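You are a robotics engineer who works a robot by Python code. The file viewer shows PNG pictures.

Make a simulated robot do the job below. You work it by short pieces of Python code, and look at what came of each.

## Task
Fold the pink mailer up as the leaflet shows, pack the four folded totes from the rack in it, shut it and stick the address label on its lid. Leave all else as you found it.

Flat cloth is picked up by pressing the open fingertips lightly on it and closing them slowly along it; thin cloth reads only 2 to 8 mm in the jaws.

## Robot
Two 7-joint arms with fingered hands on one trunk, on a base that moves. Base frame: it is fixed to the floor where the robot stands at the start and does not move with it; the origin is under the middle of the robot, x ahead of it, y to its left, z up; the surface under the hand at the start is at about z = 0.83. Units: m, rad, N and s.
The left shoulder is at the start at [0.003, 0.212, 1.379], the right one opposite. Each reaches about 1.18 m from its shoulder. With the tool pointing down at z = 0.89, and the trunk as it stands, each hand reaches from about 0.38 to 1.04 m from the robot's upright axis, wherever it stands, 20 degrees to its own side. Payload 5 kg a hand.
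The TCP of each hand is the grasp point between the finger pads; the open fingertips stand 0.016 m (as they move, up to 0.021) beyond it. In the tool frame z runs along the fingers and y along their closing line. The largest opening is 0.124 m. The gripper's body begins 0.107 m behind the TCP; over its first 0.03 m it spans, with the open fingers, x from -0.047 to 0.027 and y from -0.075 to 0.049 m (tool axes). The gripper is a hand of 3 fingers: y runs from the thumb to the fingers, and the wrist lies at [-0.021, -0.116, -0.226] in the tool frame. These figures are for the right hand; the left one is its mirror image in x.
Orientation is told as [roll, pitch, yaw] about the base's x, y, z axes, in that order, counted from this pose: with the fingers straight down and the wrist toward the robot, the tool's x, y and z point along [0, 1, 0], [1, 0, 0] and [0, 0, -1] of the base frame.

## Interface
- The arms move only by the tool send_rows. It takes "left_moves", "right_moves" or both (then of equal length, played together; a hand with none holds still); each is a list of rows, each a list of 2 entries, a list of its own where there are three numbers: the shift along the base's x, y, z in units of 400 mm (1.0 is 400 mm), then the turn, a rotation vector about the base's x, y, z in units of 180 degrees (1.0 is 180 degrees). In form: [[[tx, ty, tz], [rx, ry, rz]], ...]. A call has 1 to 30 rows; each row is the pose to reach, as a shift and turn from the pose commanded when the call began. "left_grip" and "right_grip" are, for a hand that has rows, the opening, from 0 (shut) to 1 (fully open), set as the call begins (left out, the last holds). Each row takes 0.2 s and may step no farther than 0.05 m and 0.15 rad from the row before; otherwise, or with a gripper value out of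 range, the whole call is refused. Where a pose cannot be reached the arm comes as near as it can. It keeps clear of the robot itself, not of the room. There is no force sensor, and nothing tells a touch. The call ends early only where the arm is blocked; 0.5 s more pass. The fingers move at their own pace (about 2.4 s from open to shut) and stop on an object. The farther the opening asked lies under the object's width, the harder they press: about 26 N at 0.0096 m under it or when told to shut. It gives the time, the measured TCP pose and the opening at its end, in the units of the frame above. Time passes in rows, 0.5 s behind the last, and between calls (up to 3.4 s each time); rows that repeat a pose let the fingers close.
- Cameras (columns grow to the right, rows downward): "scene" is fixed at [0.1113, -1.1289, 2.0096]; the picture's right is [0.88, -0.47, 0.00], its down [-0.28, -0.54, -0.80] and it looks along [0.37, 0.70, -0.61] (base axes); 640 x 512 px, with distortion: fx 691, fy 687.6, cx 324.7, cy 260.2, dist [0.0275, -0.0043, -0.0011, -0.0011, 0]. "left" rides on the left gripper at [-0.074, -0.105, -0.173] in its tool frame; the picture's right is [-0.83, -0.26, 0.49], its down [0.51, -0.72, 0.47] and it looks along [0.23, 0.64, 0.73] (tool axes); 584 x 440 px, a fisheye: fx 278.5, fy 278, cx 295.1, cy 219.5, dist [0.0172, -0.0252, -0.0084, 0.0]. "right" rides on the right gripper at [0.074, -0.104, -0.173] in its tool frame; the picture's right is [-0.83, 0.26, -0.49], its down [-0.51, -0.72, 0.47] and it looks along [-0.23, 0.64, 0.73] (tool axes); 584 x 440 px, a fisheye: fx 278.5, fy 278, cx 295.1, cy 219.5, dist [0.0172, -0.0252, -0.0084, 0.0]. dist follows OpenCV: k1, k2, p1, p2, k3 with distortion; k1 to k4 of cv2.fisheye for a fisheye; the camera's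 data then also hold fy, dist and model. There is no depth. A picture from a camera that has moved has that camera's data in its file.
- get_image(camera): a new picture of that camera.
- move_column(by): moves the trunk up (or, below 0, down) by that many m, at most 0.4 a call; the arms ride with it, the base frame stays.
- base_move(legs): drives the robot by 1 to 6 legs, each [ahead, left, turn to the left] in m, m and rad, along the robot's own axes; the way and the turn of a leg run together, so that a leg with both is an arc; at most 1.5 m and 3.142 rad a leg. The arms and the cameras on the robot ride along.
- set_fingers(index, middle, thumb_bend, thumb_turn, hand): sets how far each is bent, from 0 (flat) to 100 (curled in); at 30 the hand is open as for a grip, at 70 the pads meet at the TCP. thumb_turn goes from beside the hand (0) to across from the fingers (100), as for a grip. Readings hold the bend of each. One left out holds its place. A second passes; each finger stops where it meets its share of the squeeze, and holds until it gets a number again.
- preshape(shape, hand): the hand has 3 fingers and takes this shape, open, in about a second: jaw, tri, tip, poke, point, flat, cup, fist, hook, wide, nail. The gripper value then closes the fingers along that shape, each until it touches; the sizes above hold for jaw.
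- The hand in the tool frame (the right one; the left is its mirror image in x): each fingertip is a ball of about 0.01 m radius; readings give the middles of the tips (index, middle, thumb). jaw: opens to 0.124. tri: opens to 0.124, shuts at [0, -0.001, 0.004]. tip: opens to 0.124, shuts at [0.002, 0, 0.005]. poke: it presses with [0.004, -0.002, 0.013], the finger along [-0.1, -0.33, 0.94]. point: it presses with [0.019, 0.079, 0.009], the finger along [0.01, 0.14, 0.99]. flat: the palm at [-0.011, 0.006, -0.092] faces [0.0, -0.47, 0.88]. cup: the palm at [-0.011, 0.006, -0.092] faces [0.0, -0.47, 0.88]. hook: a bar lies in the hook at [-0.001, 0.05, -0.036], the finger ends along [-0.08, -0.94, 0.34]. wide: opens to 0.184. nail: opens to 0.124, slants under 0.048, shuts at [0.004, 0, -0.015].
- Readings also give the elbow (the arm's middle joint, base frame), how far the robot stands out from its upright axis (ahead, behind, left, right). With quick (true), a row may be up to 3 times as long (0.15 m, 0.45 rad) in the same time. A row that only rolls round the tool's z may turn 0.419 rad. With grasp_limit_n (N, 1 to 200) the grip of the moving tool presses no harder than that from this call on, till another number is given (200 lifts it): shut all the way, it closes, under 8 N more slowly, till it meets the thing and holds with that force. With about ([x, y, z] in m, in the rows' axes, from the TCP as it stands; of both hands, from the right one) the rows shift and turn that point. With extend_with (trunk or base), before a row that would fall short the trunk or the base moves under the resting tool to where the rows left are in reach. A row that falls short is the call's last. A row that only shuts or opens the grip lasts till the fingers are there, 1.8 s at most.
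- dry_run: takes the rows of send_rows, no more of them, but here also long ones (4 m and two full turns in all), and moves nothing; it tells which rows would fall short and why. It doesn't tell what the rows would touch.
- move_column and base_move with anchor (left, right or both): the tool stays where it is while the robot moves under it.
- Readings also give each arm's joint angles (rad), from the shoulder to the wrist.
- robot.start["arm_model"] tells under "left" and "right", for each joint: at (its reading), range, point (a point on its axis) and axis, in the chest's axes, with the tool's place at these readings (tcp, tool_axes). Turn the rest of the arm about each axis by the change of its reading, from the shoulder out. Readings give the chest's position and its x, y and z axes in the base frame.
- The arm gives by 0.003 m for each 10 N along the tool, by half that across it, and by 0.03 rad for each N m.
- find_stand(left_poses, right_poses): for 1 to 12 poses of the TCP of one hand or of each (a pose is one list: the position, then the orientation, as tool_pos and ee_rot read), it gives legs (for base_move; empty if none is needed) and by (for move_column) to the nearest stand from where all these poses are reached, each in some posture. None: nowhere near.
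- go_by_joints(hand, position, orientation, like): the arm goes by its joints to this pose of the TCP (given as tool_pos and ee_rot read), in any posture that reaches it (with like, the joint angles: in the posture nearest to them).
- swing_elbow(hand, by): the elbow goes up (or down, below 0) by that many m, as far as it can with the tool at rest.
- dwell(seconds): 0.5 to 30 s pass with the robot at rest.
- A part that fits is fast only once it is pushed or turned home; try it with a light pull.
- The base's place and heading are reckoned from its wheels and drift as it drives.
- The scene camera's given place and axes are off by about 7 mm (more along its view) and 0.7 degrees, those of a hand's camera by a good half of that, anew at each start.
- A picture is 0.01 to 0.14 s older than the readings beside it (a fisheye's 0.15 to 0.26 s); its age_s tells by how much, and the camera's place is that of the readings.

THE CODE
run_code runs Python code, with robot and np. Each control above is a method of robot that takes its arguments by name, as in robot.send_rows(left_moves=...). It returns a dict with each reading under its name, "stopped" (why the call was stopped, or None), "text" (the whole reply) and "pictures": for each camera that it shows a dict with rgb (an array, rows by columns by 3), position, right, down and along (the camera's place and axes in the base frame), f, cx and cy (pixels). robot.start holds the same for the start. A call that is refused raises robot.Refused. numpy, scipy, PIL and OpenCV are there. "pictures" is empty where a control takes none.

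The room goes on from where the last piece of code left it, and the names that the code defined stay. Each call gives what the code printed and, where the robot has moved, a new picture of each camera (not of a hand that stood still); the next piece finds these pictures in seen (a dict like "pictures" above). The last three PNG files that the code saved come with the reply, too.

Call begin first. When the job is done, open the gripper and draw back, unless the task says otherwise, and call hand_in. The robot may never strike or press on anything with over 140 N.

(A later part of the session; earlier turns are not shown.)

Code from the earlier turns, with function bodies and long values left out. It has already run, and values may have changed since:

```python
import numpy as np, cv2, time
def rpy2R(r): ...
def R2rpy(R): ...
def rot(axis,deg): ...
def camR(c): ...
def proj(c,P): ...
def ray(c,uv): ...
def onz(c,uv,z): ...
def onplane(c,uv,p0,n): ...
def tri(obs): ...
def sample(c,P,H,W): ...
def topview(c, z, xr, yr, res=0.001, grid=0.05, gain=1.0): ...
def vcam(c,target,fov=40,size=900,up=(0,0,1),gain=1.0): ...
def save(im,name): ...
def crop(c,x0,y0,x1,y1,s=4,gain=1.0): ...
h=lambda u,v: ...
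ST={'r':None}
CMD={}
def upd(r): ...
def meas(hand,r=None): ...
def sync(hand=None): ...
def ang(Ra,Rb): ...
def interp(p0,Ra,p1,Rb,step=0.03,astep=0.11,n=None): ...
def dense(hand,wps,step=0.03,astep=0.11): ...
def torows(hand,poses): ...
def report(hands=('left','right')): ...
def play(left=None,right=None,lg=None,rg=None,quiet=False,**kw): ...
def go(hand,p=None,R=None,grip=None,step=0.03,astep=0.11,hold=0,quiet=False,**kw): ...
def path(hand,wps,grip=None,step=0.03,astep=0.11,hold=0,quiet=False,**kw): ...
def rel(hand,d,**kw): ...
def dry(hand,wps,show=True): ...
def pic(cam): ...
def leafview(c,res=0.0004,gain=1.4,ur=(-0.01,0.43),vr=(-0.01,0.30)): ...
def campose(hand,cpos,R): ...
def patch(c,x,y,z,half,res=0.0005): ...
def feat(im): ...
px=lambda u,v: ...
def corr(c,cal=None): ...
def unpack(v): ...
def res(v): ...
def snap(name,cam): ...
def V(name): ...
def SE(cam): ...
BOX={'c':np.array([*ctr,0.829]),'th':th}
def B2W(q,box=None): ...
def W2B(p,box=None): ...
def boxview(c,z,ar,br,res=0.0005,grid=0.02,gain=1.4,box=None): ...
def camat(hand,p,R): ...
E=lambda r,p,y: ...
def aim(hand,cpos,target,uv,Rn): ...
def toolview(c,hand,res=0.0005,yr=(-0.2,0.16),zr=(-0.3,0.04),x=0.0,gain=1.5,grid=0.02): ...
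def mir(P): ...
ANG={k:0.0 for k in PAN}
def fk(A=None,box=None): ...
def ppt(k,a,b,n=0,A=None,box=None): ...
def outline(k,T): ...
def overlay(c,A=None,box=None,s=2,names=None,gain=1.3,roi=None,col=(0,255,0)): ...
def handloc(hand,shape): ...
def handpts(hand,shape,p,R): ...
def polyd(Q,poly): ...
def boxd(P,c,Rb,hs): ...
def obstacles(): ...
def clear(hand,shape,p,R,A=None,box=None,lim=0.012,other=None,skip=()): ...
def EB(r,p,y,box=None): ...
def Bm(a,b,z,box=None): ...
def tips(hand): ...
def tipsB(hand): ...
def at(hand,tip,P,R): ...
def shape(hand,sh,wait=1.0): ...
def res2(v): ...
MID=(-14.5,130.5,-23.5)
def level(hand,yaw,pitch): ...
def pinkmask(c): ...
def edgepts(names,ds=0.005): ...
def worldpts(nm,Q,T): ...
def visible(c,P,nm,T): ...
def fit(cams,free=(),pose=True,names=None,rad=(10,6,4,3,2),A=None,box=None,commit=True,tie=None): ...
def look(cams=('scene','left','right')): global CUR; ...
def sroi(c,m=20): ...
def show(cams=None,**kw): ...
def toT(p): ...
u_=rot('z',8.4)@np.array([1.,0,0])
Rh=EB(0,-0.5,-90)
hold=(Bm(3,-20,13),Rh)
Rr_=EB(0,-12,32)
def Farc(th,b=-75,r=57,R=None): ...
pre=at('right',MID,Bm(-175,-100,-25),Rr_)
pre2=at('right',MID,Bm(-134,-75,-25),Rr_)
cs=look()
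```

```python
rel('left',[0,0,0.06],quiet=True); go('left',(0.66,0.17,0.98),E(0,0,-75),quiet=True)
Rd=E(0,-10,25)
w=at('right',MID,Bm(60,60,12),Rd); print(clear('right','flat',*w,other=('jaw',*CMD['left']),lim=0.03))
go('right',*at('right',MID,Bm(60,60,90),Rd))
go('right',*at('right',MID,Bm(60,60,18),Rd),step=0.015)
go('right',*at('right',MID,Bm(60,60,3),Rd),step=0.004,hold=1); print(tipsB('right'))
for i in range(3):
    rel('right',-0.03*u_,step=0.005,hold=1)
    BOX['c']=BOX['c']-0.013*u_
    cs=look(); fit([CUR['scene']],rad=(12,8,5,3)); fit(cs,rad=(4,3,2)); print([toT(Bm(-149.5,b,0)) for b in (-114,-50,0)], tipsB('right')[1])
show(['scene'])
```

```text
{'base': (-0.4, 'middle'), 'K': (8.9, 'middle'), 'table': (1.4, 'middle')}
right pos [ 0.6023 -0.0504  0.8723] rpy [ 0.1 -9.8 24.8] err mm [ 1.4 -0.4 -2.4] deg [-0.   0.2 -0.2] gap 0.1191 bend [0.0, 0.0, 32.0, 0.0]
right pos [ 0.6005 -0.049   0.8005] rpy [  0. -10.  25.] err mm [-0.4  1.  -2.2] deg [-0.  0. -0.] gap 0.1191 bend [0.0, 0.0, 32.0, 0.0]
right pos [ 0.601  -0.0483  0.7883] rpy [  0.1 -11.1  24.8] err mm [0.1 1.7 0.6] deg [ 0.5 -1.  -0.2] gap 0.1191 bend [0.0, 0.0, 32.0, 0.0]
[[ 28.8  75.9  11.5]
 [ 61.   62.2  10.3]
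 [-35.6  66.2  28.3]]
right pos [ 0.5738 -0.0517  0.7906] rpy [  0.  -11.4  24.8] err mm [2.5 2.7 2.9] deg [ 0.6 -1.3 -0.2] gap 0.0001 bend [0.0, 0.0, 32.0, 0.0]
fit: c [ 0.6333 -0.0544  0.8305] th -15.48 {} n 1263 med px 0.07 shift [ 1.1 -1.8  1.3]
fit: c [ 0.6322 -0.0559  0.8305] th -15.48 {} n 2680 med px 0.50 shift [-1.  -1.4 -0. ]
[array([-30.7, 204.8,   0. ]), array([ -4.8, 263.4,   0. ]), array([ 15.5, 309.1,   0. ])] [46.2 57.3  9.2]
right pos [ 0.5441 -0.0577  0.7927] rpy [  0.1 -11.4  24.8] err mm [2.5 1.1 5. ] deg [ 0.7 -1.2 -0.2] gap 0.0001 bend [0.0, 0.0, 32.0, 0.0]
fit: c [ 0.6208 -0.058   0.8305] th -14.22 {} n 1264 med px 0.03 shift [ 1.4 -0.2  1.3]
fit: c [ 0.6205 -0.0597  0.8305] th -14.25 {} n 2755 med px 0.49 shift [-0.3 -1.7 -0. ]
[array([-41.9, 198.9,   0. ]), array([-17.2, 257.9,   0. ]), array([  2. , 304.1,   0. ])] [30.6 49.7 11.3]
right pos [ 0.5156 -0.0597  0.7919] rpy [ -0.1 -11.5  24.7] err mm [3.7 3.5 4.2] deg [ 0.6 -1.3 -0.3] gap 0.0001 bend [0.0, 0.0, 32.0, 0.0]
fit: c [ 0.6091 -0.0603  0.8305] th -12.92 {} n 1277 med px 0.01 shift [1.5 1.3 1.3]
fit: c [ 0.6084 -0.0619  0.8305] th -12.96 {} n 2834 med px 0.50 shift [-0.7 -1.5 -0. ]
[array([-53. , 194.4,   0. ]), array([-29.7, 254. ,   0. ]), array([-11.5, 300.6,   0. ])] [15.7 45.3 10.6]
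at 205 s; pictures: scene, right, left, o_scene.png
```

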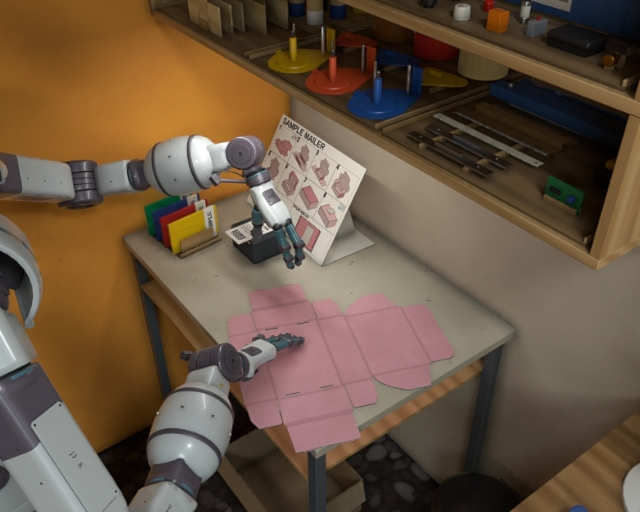

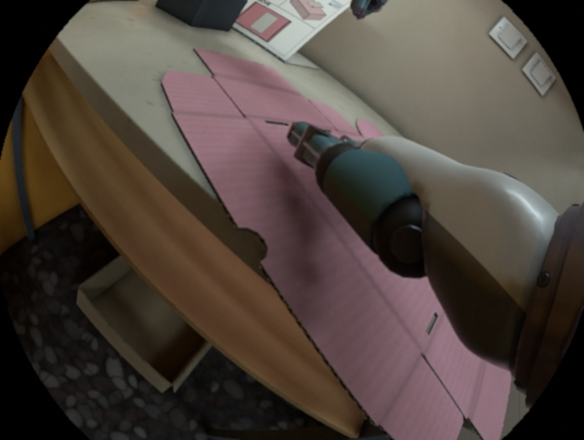

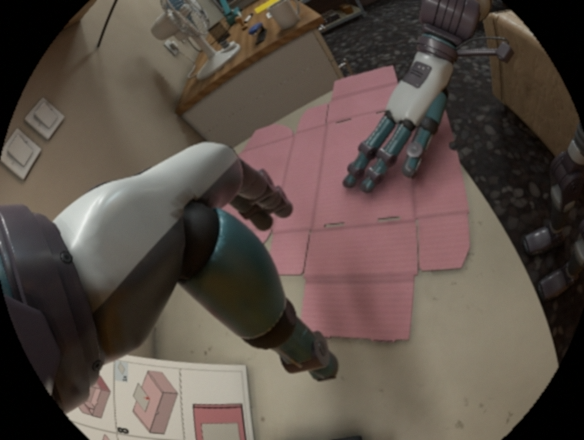

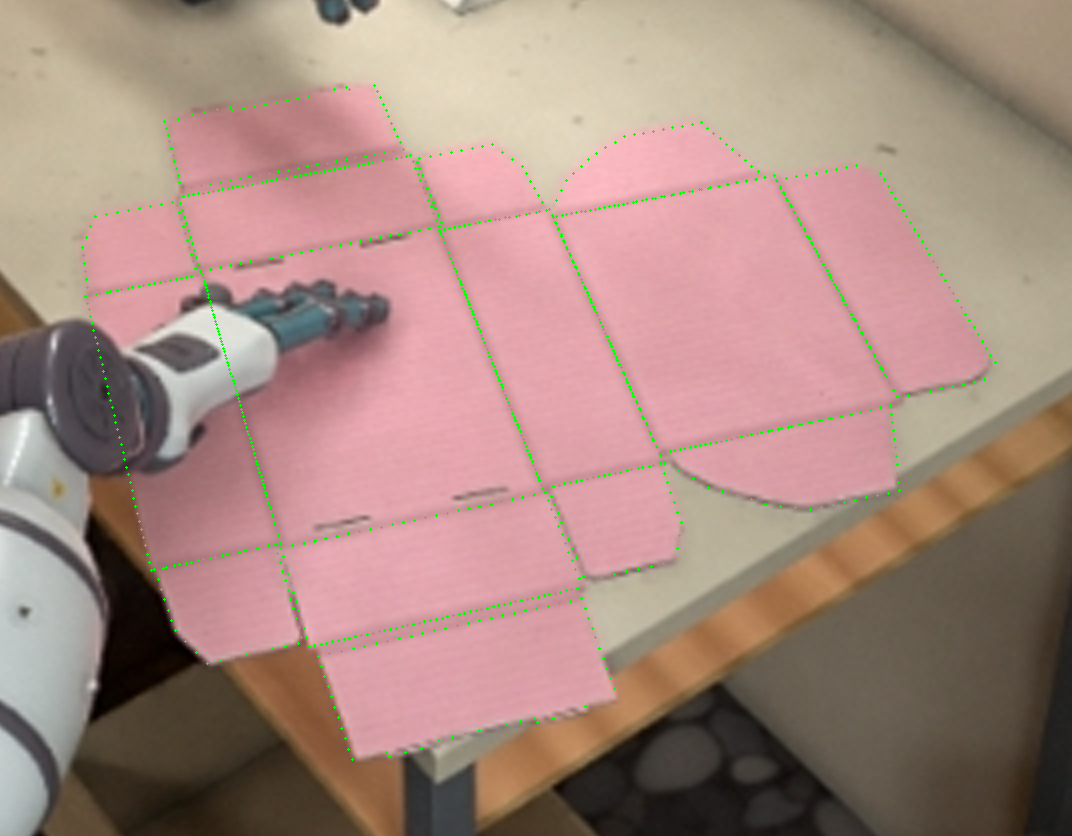

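```python
rel('right',[0,0,0.05],quiet=True)
cs=look(); fit(cs,rad=(4,3,2))
Rr_=EB(0,-12,32)
go('right',*at('right',MID,Bm(-190,-110,60),Rr_),quiet=True)
Rh=EB(0,-0.5,-90); hold=(Bm(3,-15,12.5),Rh)
go('left',Bm(3,-15,70),Rh,quiet=True); go('left',Bm(3,-15,24),Rh,quiet=True); go('left',*hold,step=0.004,hold=1); print(tipsB('left'))
pre=at('right',MID,Bm(-180,-108,-27),Rr_); pre2=at('right',MID,Bm(-134,-78,-27),Rr_)
for w in (pre,pre2,Farc(0,-78)): print(clear('right','flat',*w))
path('right',[pre,pre2],step=0.015)
play(right=[Farc(t,-78) for t in range(-10,46,5)]+[Farc(45,-78)])
print(tipsB('right'))
cs=look(); ANG['F']=45; fit(cs,free=['F','eFL','eFR']); show()
```

```text
fit: c [ 0.6071 -0.0626  0.8305] th -12.81 {} n 2783 med px 0.49 shift [-1.4 -0.7  0.2]
left pos [ 0.6063 -0.0786  0.8465] rpy [ 1.000e-01 -1.200e+00 -1.027e+02] err mm [-0.4 -0.7  3.5] deg [-0.7  0.1  0.1] gap 0.1155 bend [31.0, 30.0, 34.0, 97.0]
[[ -5.1 -87.3  14.2]
 [ 17.7 -88.   13.2]
 [  2.7  57.3  12.1]]
{}
{'F': (1.9, 'middle')}
{'F': (-9.3, 'middle')}
right pos [ 0.3389 -0.1341  0.7529] rpy [  0.3 -11.9  19. ] err mm [ 0.5  1.5 -0.5] deg [ 0.3  0.2 -0.2] gap 0.0001 bend [0.0, 0.0, 32.0, 0.0]
right pos [ 0.3468 -0.1379  0.812 ] rpy [  0.2 -11.   19.2] err mm [-0.4 -0.3 -1.5] deg [-0.1  1.   0. ] gap 0.0001 bend [0.0, 0.0, 32.0, 0.0]
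[[-151.   -59.1   33.4]
 [-125.   -78.4   25.9]
 [-217.   -56.9   52.1]]
fit: c [ 0.6073 -0.0616  0.8305] th -12.35 {'F': 36.7, 'eFL': 5.7, 'eFR': 3.5} n 2255 med px 0.51 shift [0.2 0.9 0.5]
at 221 s; pictures: scene, right, left, o_scene.png, o_left.png, o_right.png
```

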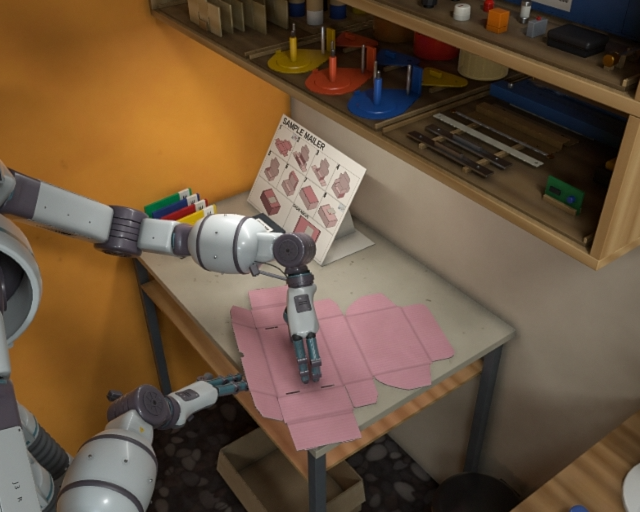

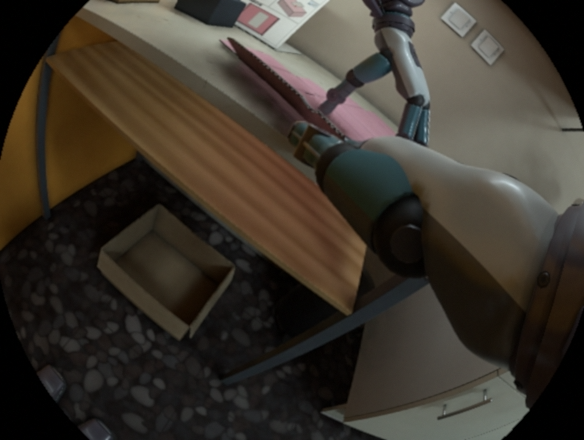

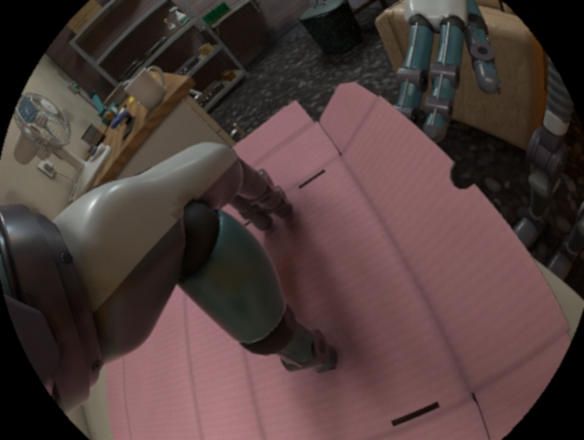

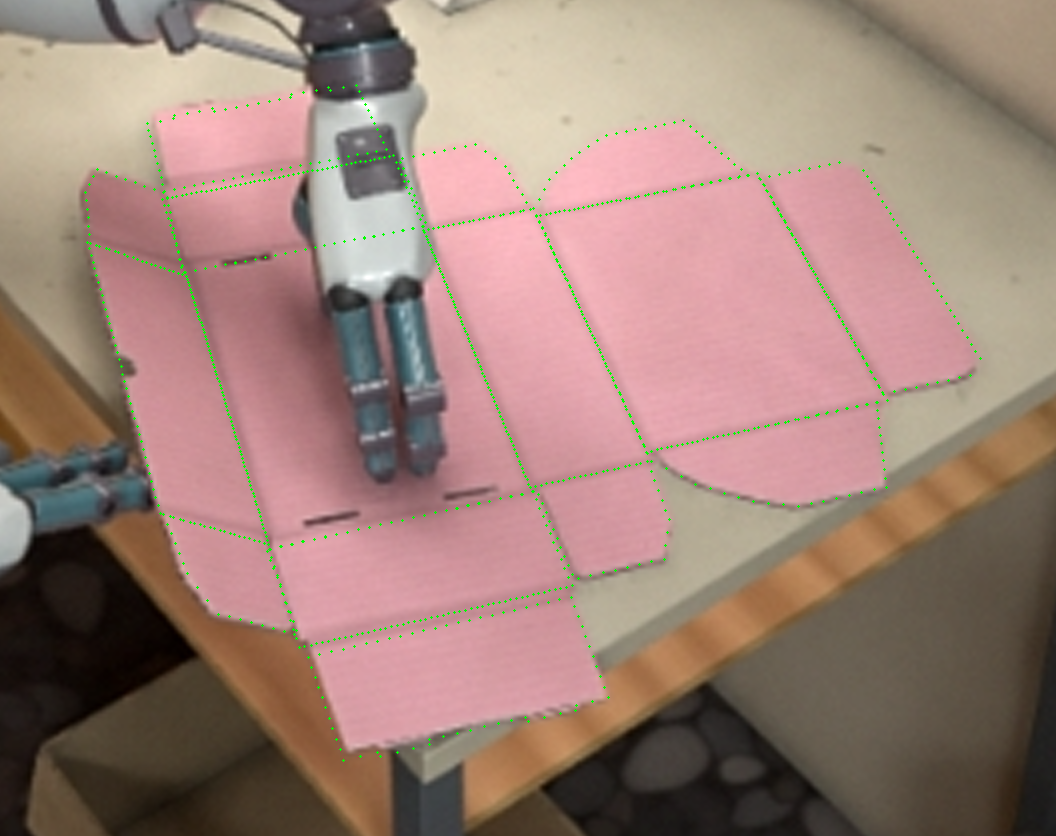

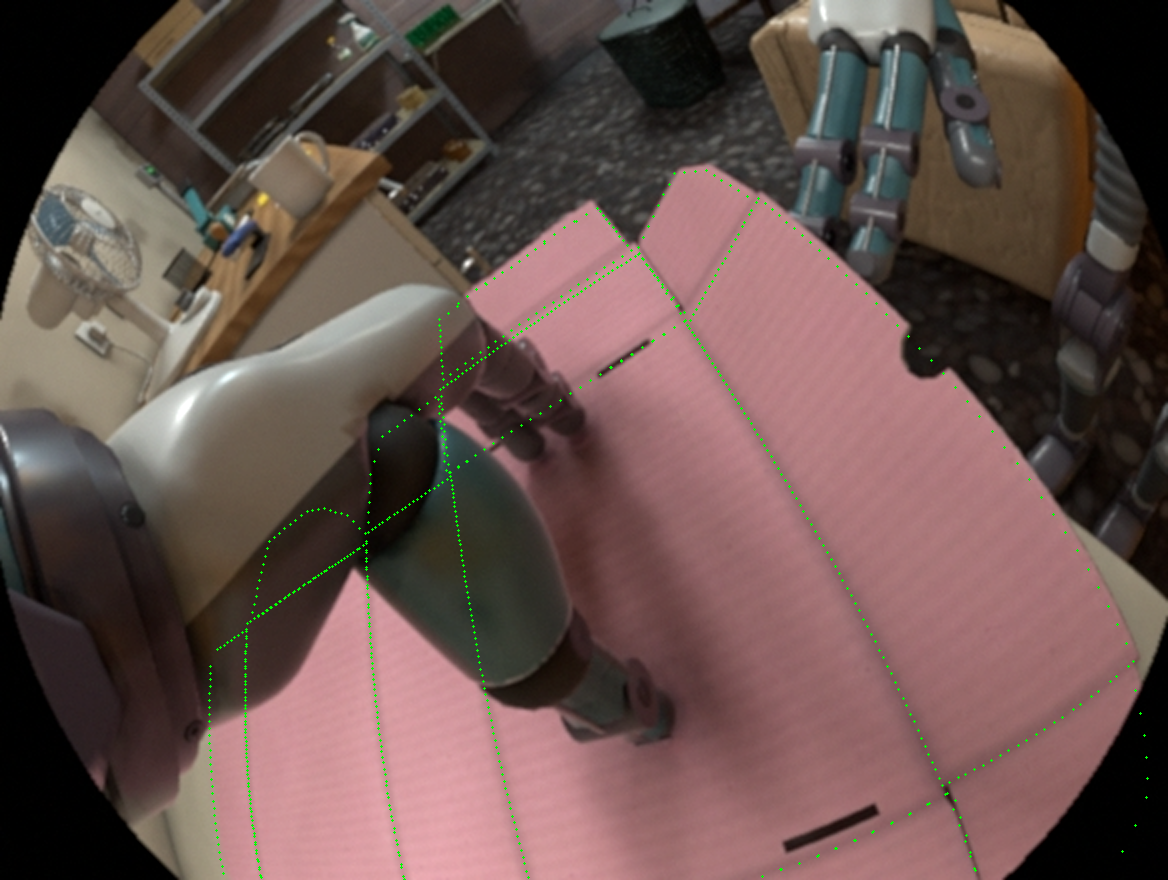

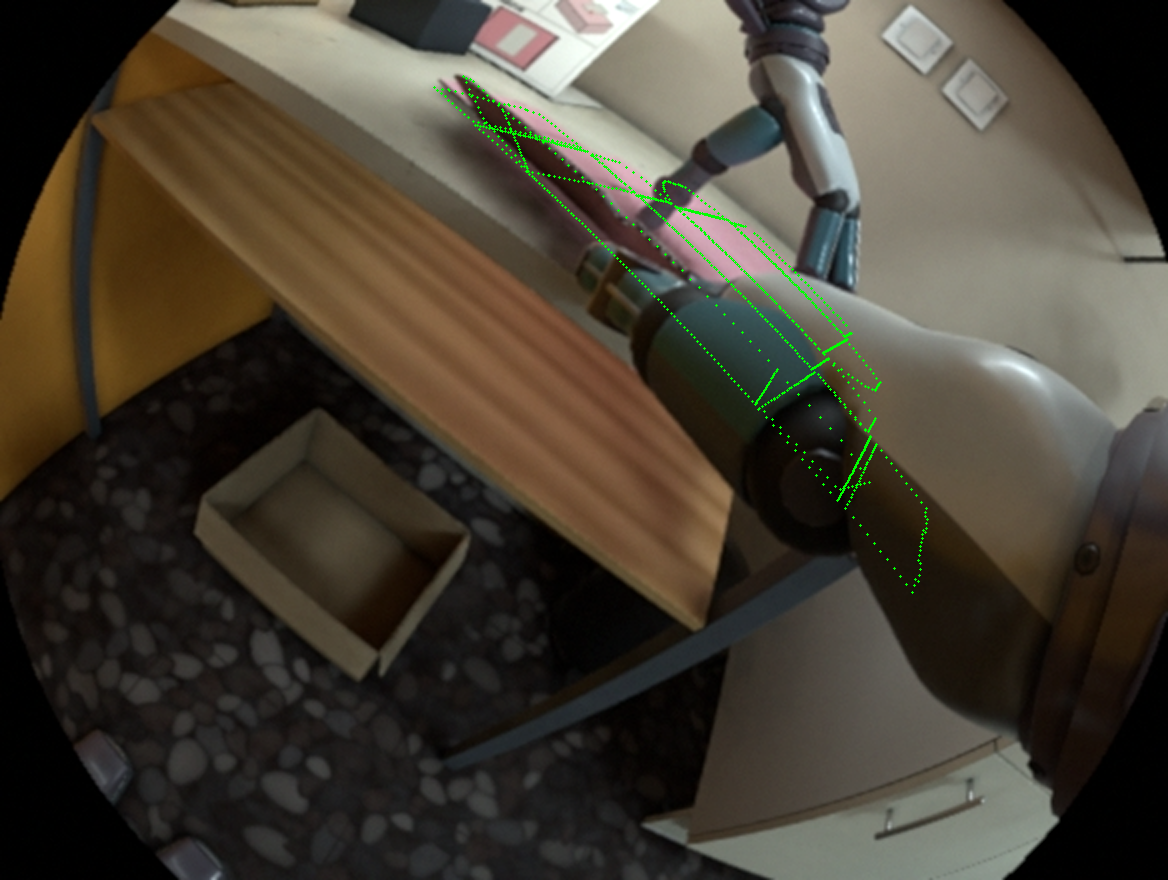

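```python
report(['left']); print(tipsB('left'))
play(right=[Farc(t,-78) for t in range(50,96,5)]+[Farc(95,-78)])
print(tipsB('right'))
cs=look(); ANG.update(F=92,eFL=0,eFR=0); fit(cs,free=['F','eFL','eFR']); report(['left'])
save(CUR['left'],'a')
play(right=[Farc(t,-78) for t in range(90,29,-6)])
cs=look()
for g in (45,60,75):
    fit(cs,free=['F'],A={'F':g},commit=False,pose=False,names=['F','eFL','eFR'])
```

```text
left pos [ 0.608  -0.0792  0.8492] rpy [   0.2   -0.9 -102.6] err mm [ 1.3 -1.3  6.2] deg [-0.4 -0.1  0.2] gap 0.1128 bend [31.0, 30.0, 37.0, 97.0]
[[ -3.9 -88.5  16.4]
 [ 20.4 -88.5  15.1]
 [  3.9  49.8  15.8]]
right pos [ 0.3883 -0.1449  0.8389] rpy [  0.1 -11.9  19.3] err mm [-0.5  1.9 -0.2] deg [0.1 0.1 0.1] gap 0.0001 bend [0.0, 0.0, 32.0, 0.0]
[[-110.3  -57.1   62.1]
 [ -79.7  -75.    65.5]
 [-176.5  -54.6   79.8]]
fit: c [ 0.6113 -0.0623  0.8305] th -11.85 {'F': 91.1, 'eFL': 1.3, 'eFR': 0.2} n 1893 med px 0.48 shift [ 4.  -0.6  0.5]
left pos [ 0.6063 -0.0808  0.8469] rpy [ 1.000e-01 -1.000e+00 -1.025e+02] err mm [-0.4 -2.9  3.9] deg [-0.5  0.   0.3] gap 0.1092 bend [31.0, 30.0, 38.0, 98.0]
right pos [ 0.3464 -0.137   0.7991] rpy [  0.1 -12.   19. ] err mm [ 0.7  1.2 -0.7] deg [ 0.1 -0.  -0.2] gap 0.0001 bend [0.0, 0.0, 32.0, 0.0]
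fit: c [ 0.6113 -0.0623  0.8305] th -11.85 {'F': 64.8} n 399 med px 0.50 shift []
fit: c [ 0.6113 -0.0623  0.8305] th -11.85 {'F': 65.2} n 406 med px 0.50 shift []
fit: c [ 0.6113 -0.0623  0.8305] th -11.85 {'F': 66.6} n 417 med px 0.50 shift []
at 229 s; pictures: scene, right, left, a.png
```

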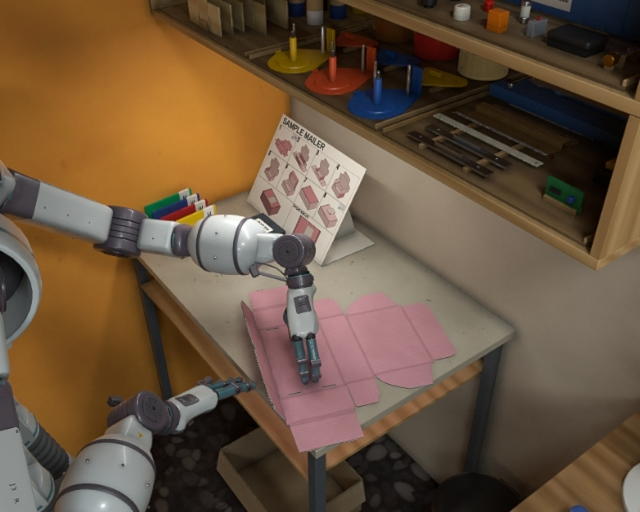

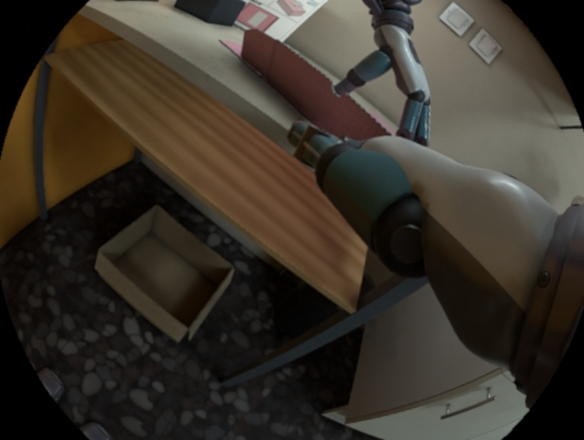

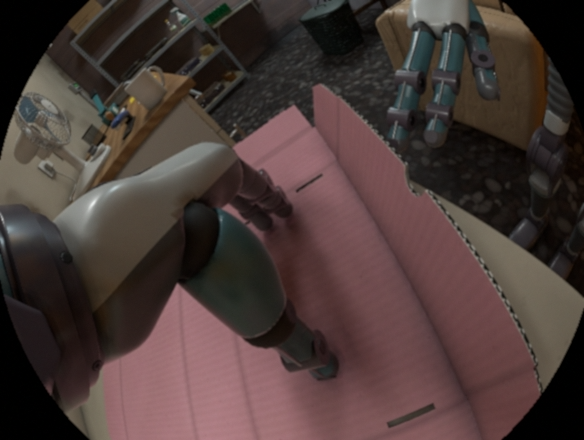

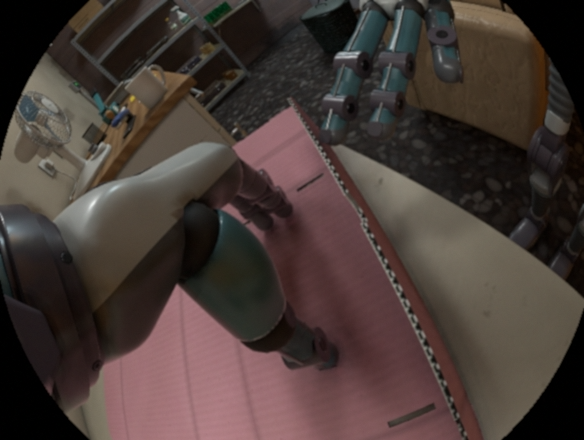

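```python
ANG.update(F=65,eFL=0,eFR=0); fit(cs,free=['F'])
upd(robot.dwell(seconds=15)); cs=look(); fit(cs,free=['F']); print(ST['r']['right_fingertips'])
play(right=[Farc(t,-60,50) for t in list(range(45,121,5))+[120]])
print(tipsB('right'),ST['r']['right_fingertips'])
cs=look(); ANG.update(F=117); fit(cs,free=['F']); report(['left'])
save(overlay(CUR['left']),'a')
play(right=[Farc(t,-60,50) for t in range(115,49,-6)])
cs=look(); ANG.update(F=88); fit(cs,free=['F']); show(['left'])
```

```text
fit: c [ 0.6116 -0.0627  0.8305] th -12.04 {'F': 65.7} n 1887 med px 0.49 shift [ 0.3 -0.4 -0.2]
fit: c [ 0.6115 -0.0627  0.8305] th -12.03 {'F': 65.7} n 1882 med px 0.49 shift [-0.  0.  0.]
[[0.0156, 0.119, -0.0297], [-0.0147, 0.1307, -0.0246], [0.0525, 0.0688, -0.0583]]
right pos [ 0.4186 -0.1341  0.8311] rpy [ -0.1 -12.4  19.5] err mm [0.4 1.1 0.8] deg [ 0.1 -0.4  0.3] gap 0.0001 bend [0.0, 0.0, 32.0, 0.0]
[[ -88.3  -39.3   55.1]
 [ -60.6  -58.    53.5]
 [-154.6  -36.6   72.2]] [[0.0156, 0.119, -0.0297], [-0.0148, 0.1322, -0.0251], [0.0525, 0.0688, -0.0583]]
fit: c [ 0.6207 -0.0643  0.8305] th -13.40 {'F': 111.3} n 2053 med px 0.48 shift [ 9.2 -1.6 -1.4]
left pos [ 0.6061 -0.0796  0.8472] rpy [ 1.000e-01 -1.300e+00 -1.026e+02] err mm [-0.6 -1.7  4.2] deg [-0.8  0.1  0.3] gap 0.1135 bend [31.0, 30.0, 36.0, 97.0]
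right pos [ 0.3749 -0.1221  0.8155] rpy [  0.2 -12.   18.9] err mm [ 0.3  0.7 -0.1] deg [ 0.2  0.1 -0.3] gap 0.0001 bend [0.0, 0.0, 32.0, 0.0]
fit: c [ 0.6219 -0.0623  0.8305] th -13.81 {'F': 86.7} n 1884 med px 0.49 shift [ 1.2  2.  -0.4]
at 256 s; pictures: scene, right, left, a.png, o_left.png
```

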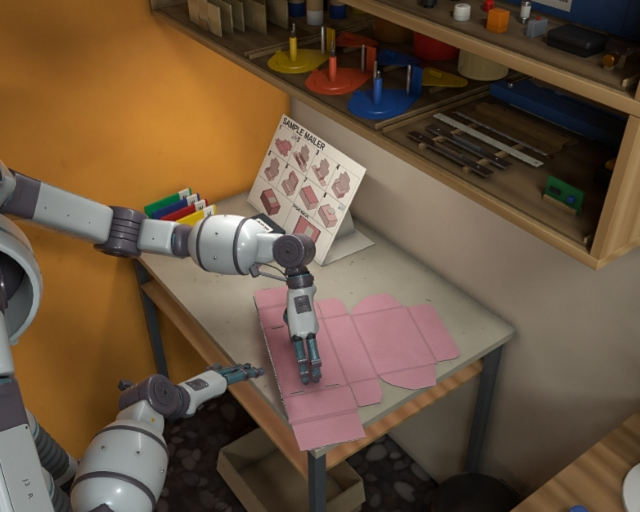

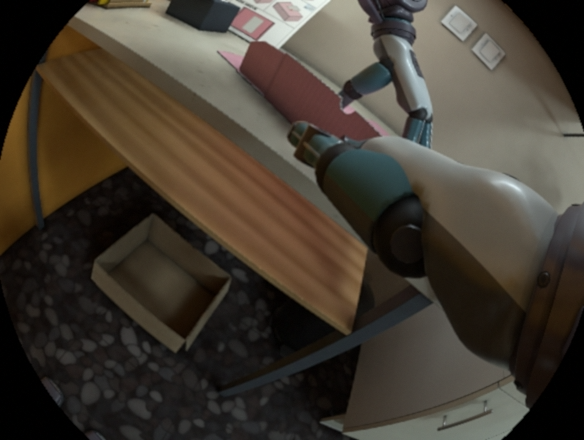

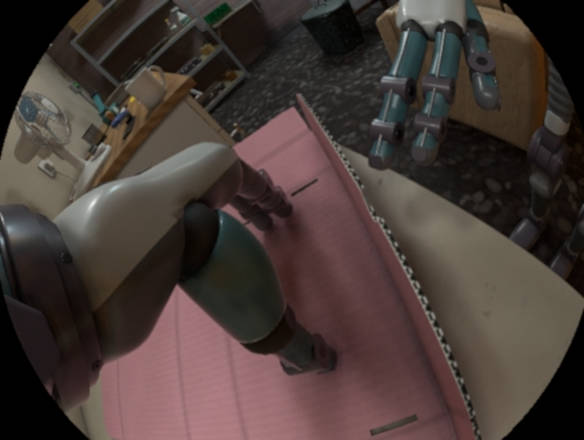

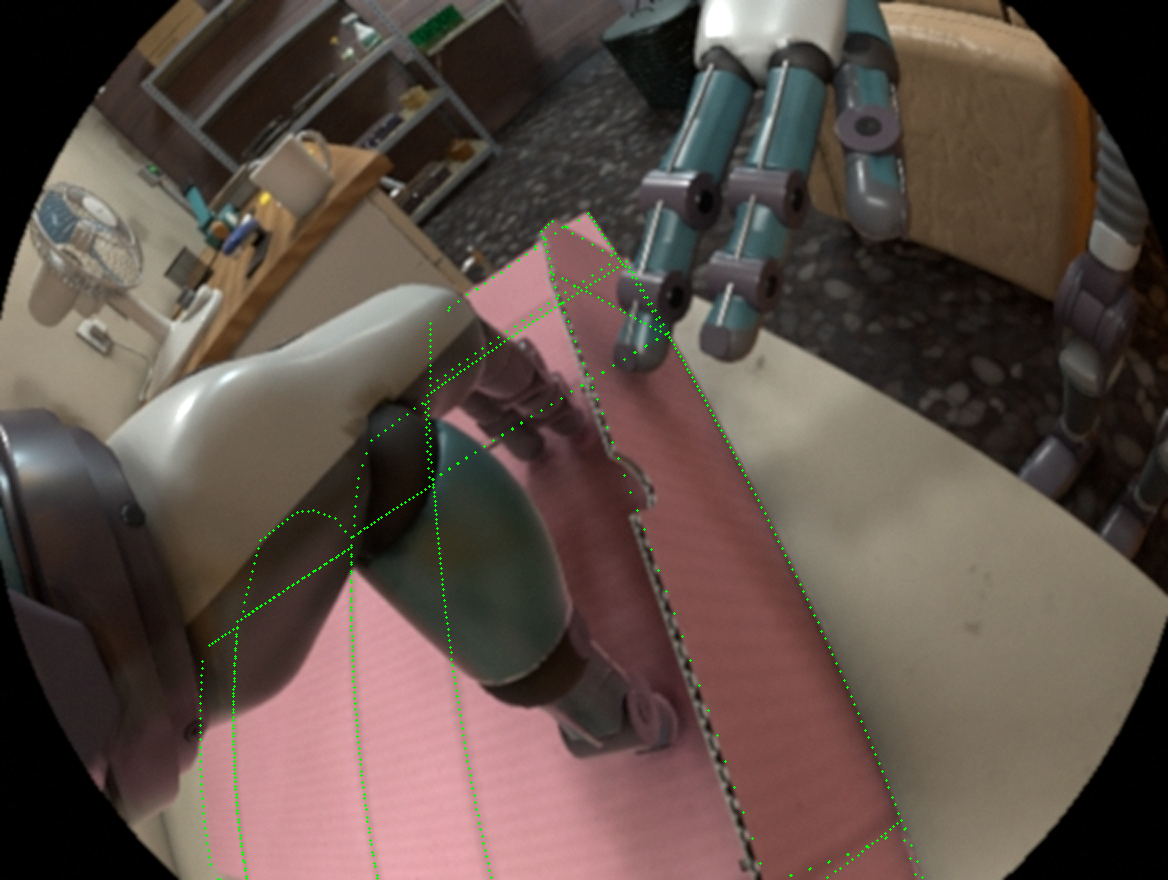

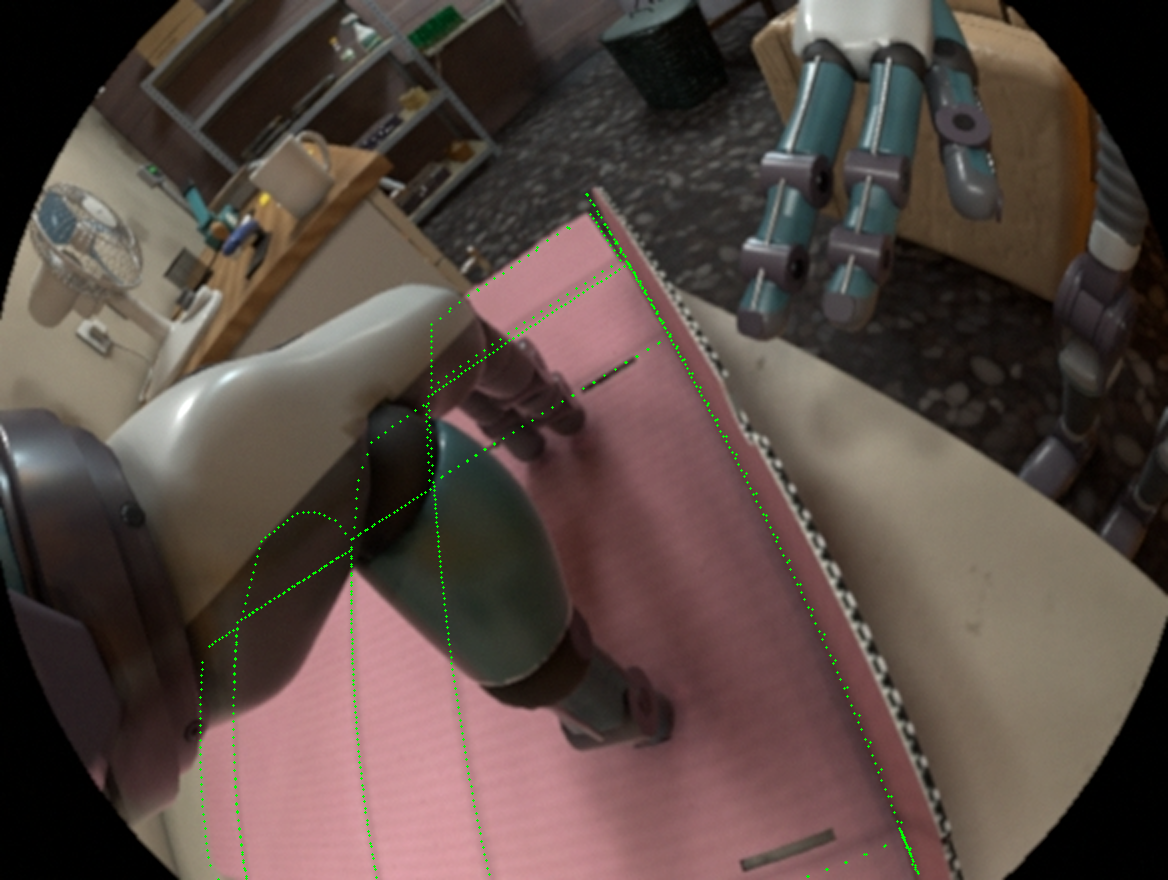

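```python
ANG.update(F=79); fit(cs,free=['F'],rad=(5,3,2))
rel('left',[0,0,0.015],quiet=True)
Rh=EB(0,-0.3,-90); hold=(Bm(25,-15,10),Rh)
go('left',Bm(25,-15,28),Rh,quiet=True); go('left',*hold,step=0.004,hold=1); print(tipsB('left'))
Rr_=EB(0,-5,25)
def fold_F(th,b=-30,r=54):
    play(right=dense('right',[Farc(60,b,r)],0.02)+[Farc(t,b,r) for t in list(np.linspace(65,th,14))+[th]],quiet=True)
    cs=look(); ANG.update(F=th-3); fit(cs,free=['F']); print(tipsB('right')[1])
fold_F(127)
show(['left'])
```

```text
fit: c [ 0.6219 -0.0629  0.8305] th -13.69 {'F': 81.6} n 1929 med px 0.48 shift [ 0.  -0.6  0.1]
left pos [ 0.6424 -0.0862  0.8459] rpy [ 1.000e-01 -1.400e+00 -1.036e+02] err mm [-0.2 -2.8  5.4] deg [-1.1  0.1  0. ] gap 0.1201 bend [31.0, 31.0, 30.0, 97.0]
[[ 17.5 -89.4  13.8]
 [ 39.4 -88.7  12.5]
 [ 24.7  54.3  11.6]]
fit: c [ 0.6228 -0.0635  0.8305] th -13.70 {'F': 125.2} n 2101 med px 0.39 shift [ 0.9 -0.6 -0. ]
[-55.2 -28.4  52. ]
at 266 s; pictures: scene, right, left, o_left.png
```

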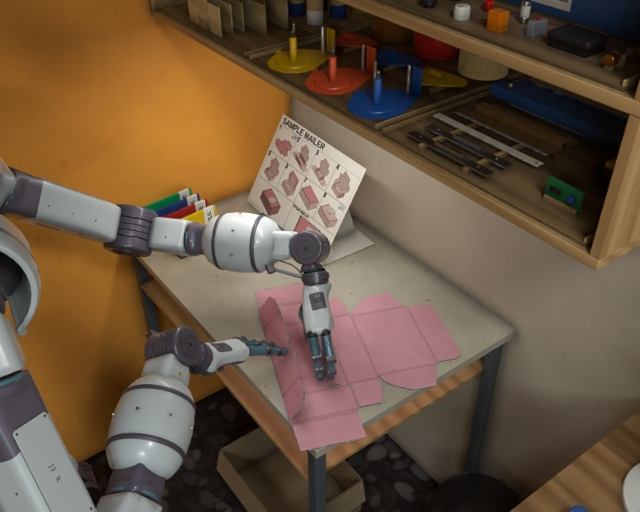

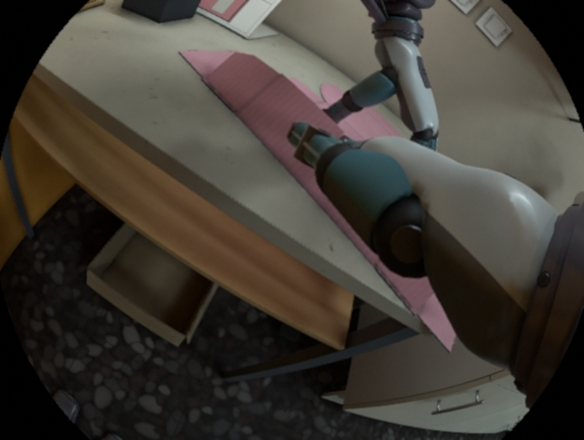

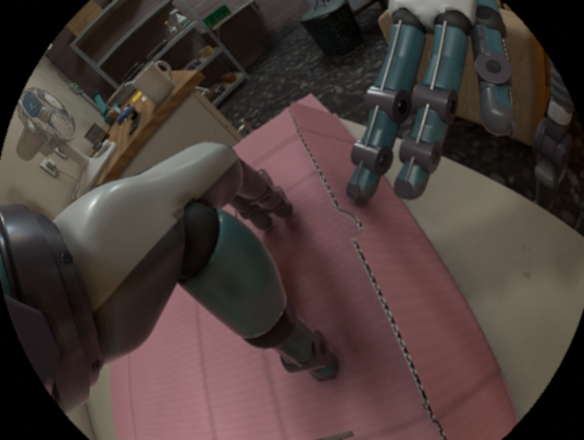

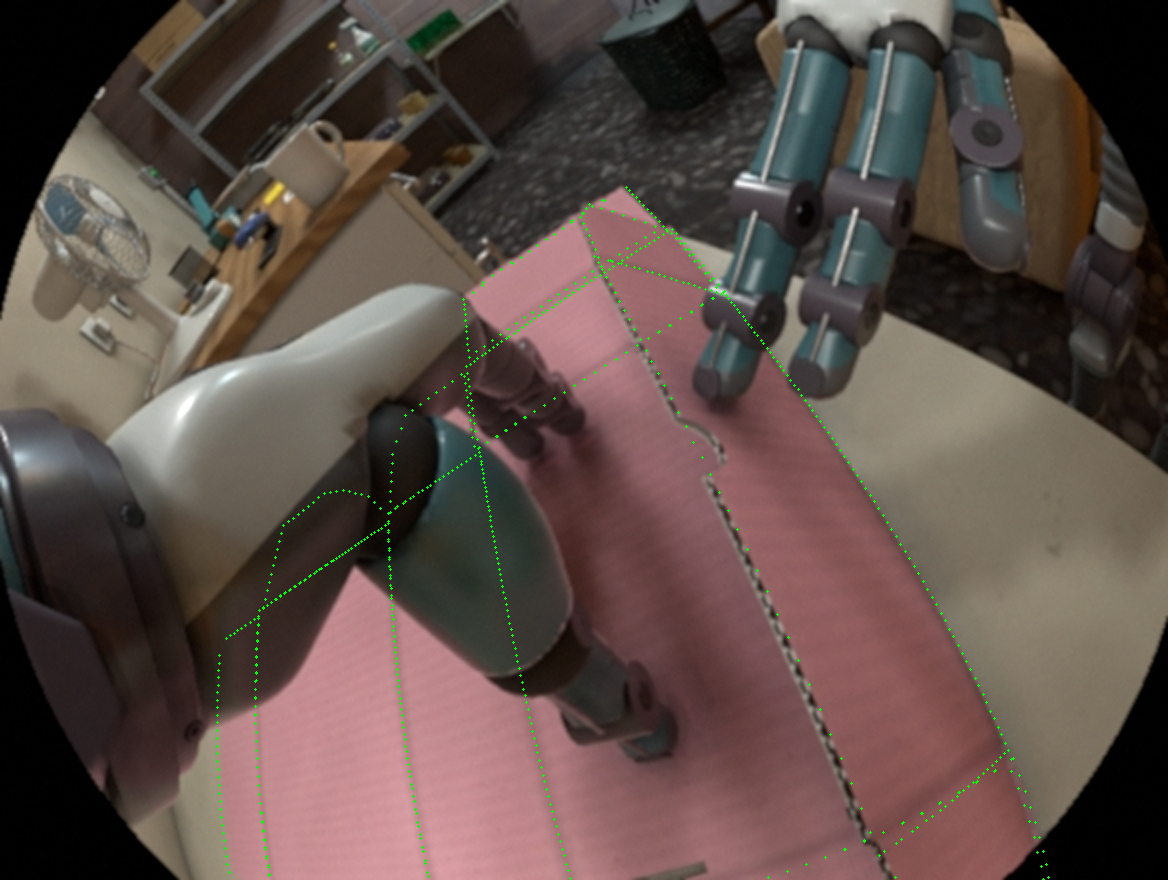

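```python
play(right=[Farc(t,-30,54) for t in range(122,55,-6)],quiet=True)
cs=look()
for g in (85,91,97): fit(cs,free=['F'],A={'F':g},commit=False,pose=False,names=['F','eFL','eFR'],rad=(5,3,2))
ANG.update(F=91); show(['left','right'])
```

```text
fit: c [ 0.6228 -0.0635  0.8305] th -13.70 {'F': 90.7} n 396 med px 0.27 shift []
fit: c [ 0.6228 -0.0635  0.8305] th -13.70 {'F': 93.2} n 428 med px 0.25 shift []
fit: c [ 0.6228 -0.0635  0.8305] th -13.70 {'F': 95.8} n 478 med px 0.49 shift []
at 271 s; pictures: scene, right, o_left.png, o_right.png
```

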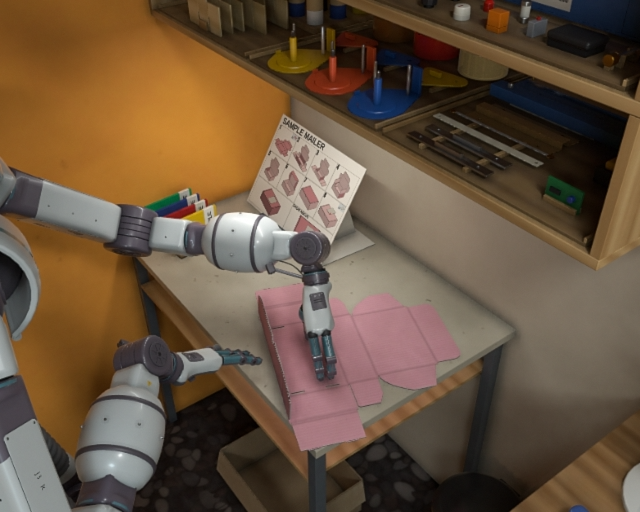

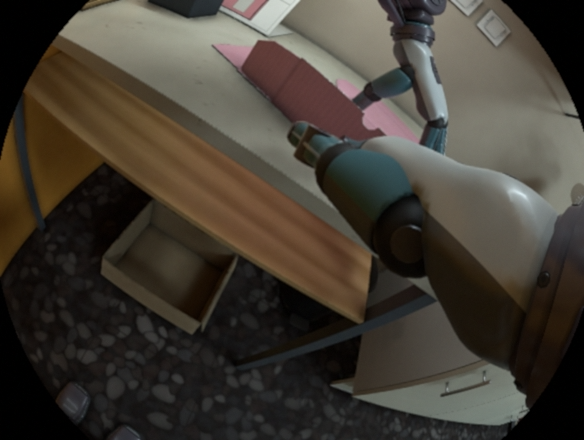

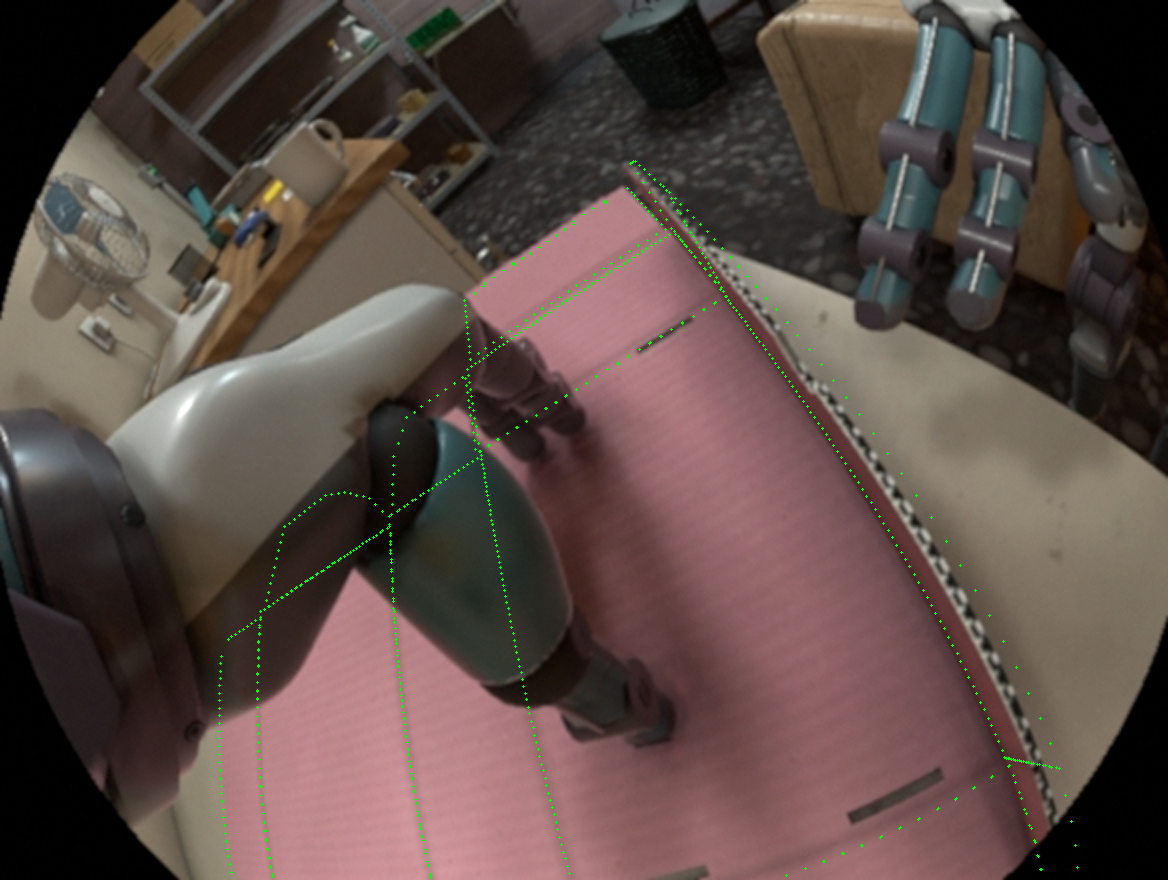

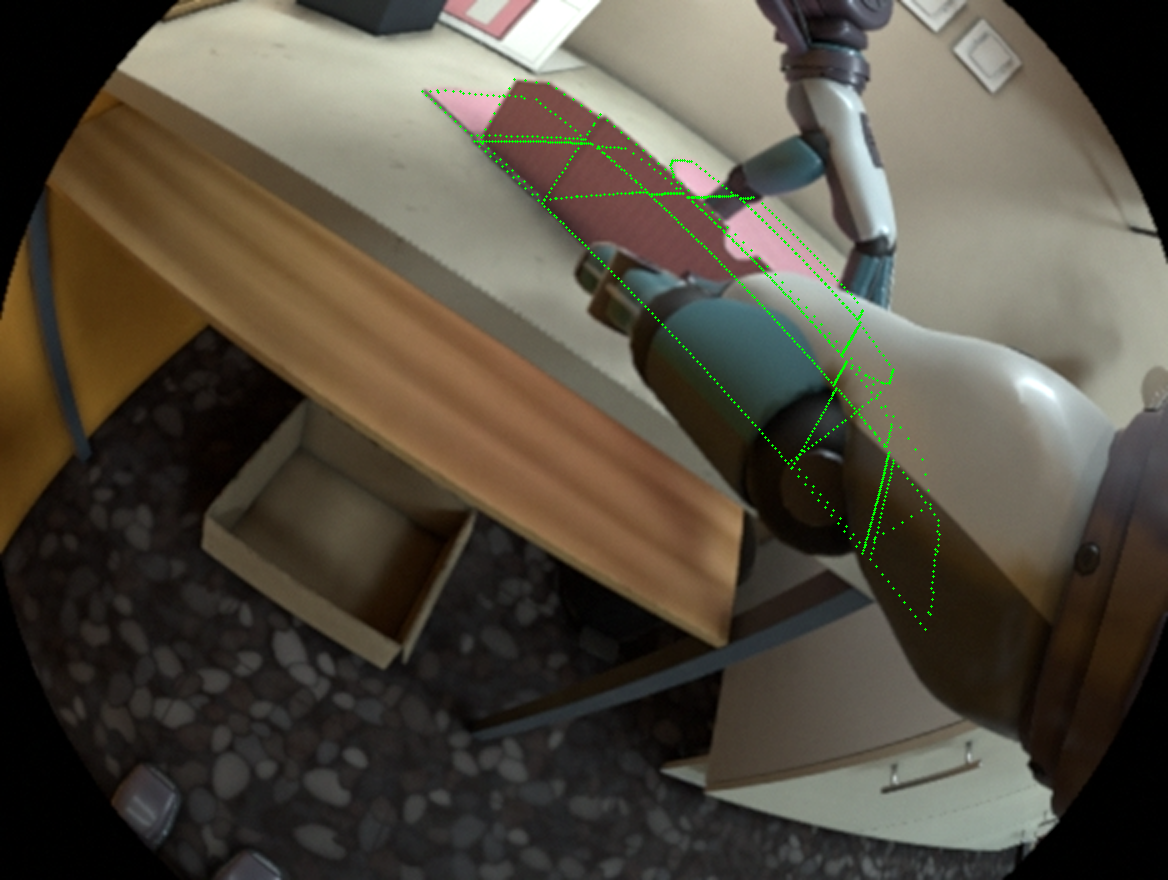

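```python
ANG['F']=94
def grip(hand,*gs,hold=2,**kw):
    for g in gs: go(hand,grip=g,hold=hold,quiet=True,**kw)
    r=ST['r']; print(hand,'gap',r[hand+'_finger_gap'],r[hand+'_bend'],r[hand+'_fingertips'])
path('right',[(CMD['right'][0]+[-0.03,-0.05,0.08],None),((0.40,-0.47,1.0),E(0,-10,30))],quiet=True)
go('left',Bm(25,-15,130),quiet=True)
Rp=EB(0,0,0)
go('left',Bm(-74,-40,120),Rp,grip=0.7,quiet=True); grip('left',0.45)
go('left',Bm(-74,-40,50),Rp,step=0.015)
grip('left',0.25,0.1,0.0)
cs=look(); fit(cs,free=['F'],commit=False)
```

```text
left gap 0.0561 [52.0, 52.0, 52.0, 100.0] [[-0.0073, 0.0368, 0.0044], [0.0164, 0.0369, 0.0048], [-0.0003, -0.0386, 0.004]]
left pos [ 0.5418 -0.0847  0.8793] rpy [  0.2   0.1 -13.6] err mm [ 0.4  0.1 -1.2] deg [0.2 0.1 0.1] gap 0.0559 bend [52.0, 52.0, 52.0, 100.0]
left gap 0.0001 [70.0, 70.0, 70.0, 100.0] [[-0.009, 0.008, 0.0047], [0.0166, 0.0084, 0.0053], [-0.0005, -0.009, 0.0029]]
fit: c [ 0.6251 -0.0649  0.8305] th -13.53 {'F': 89.6} n 2320 med px 0.02 shift [ 2.3 -1.4  0.2]
at 290 s; pictures: scene, right, left
```

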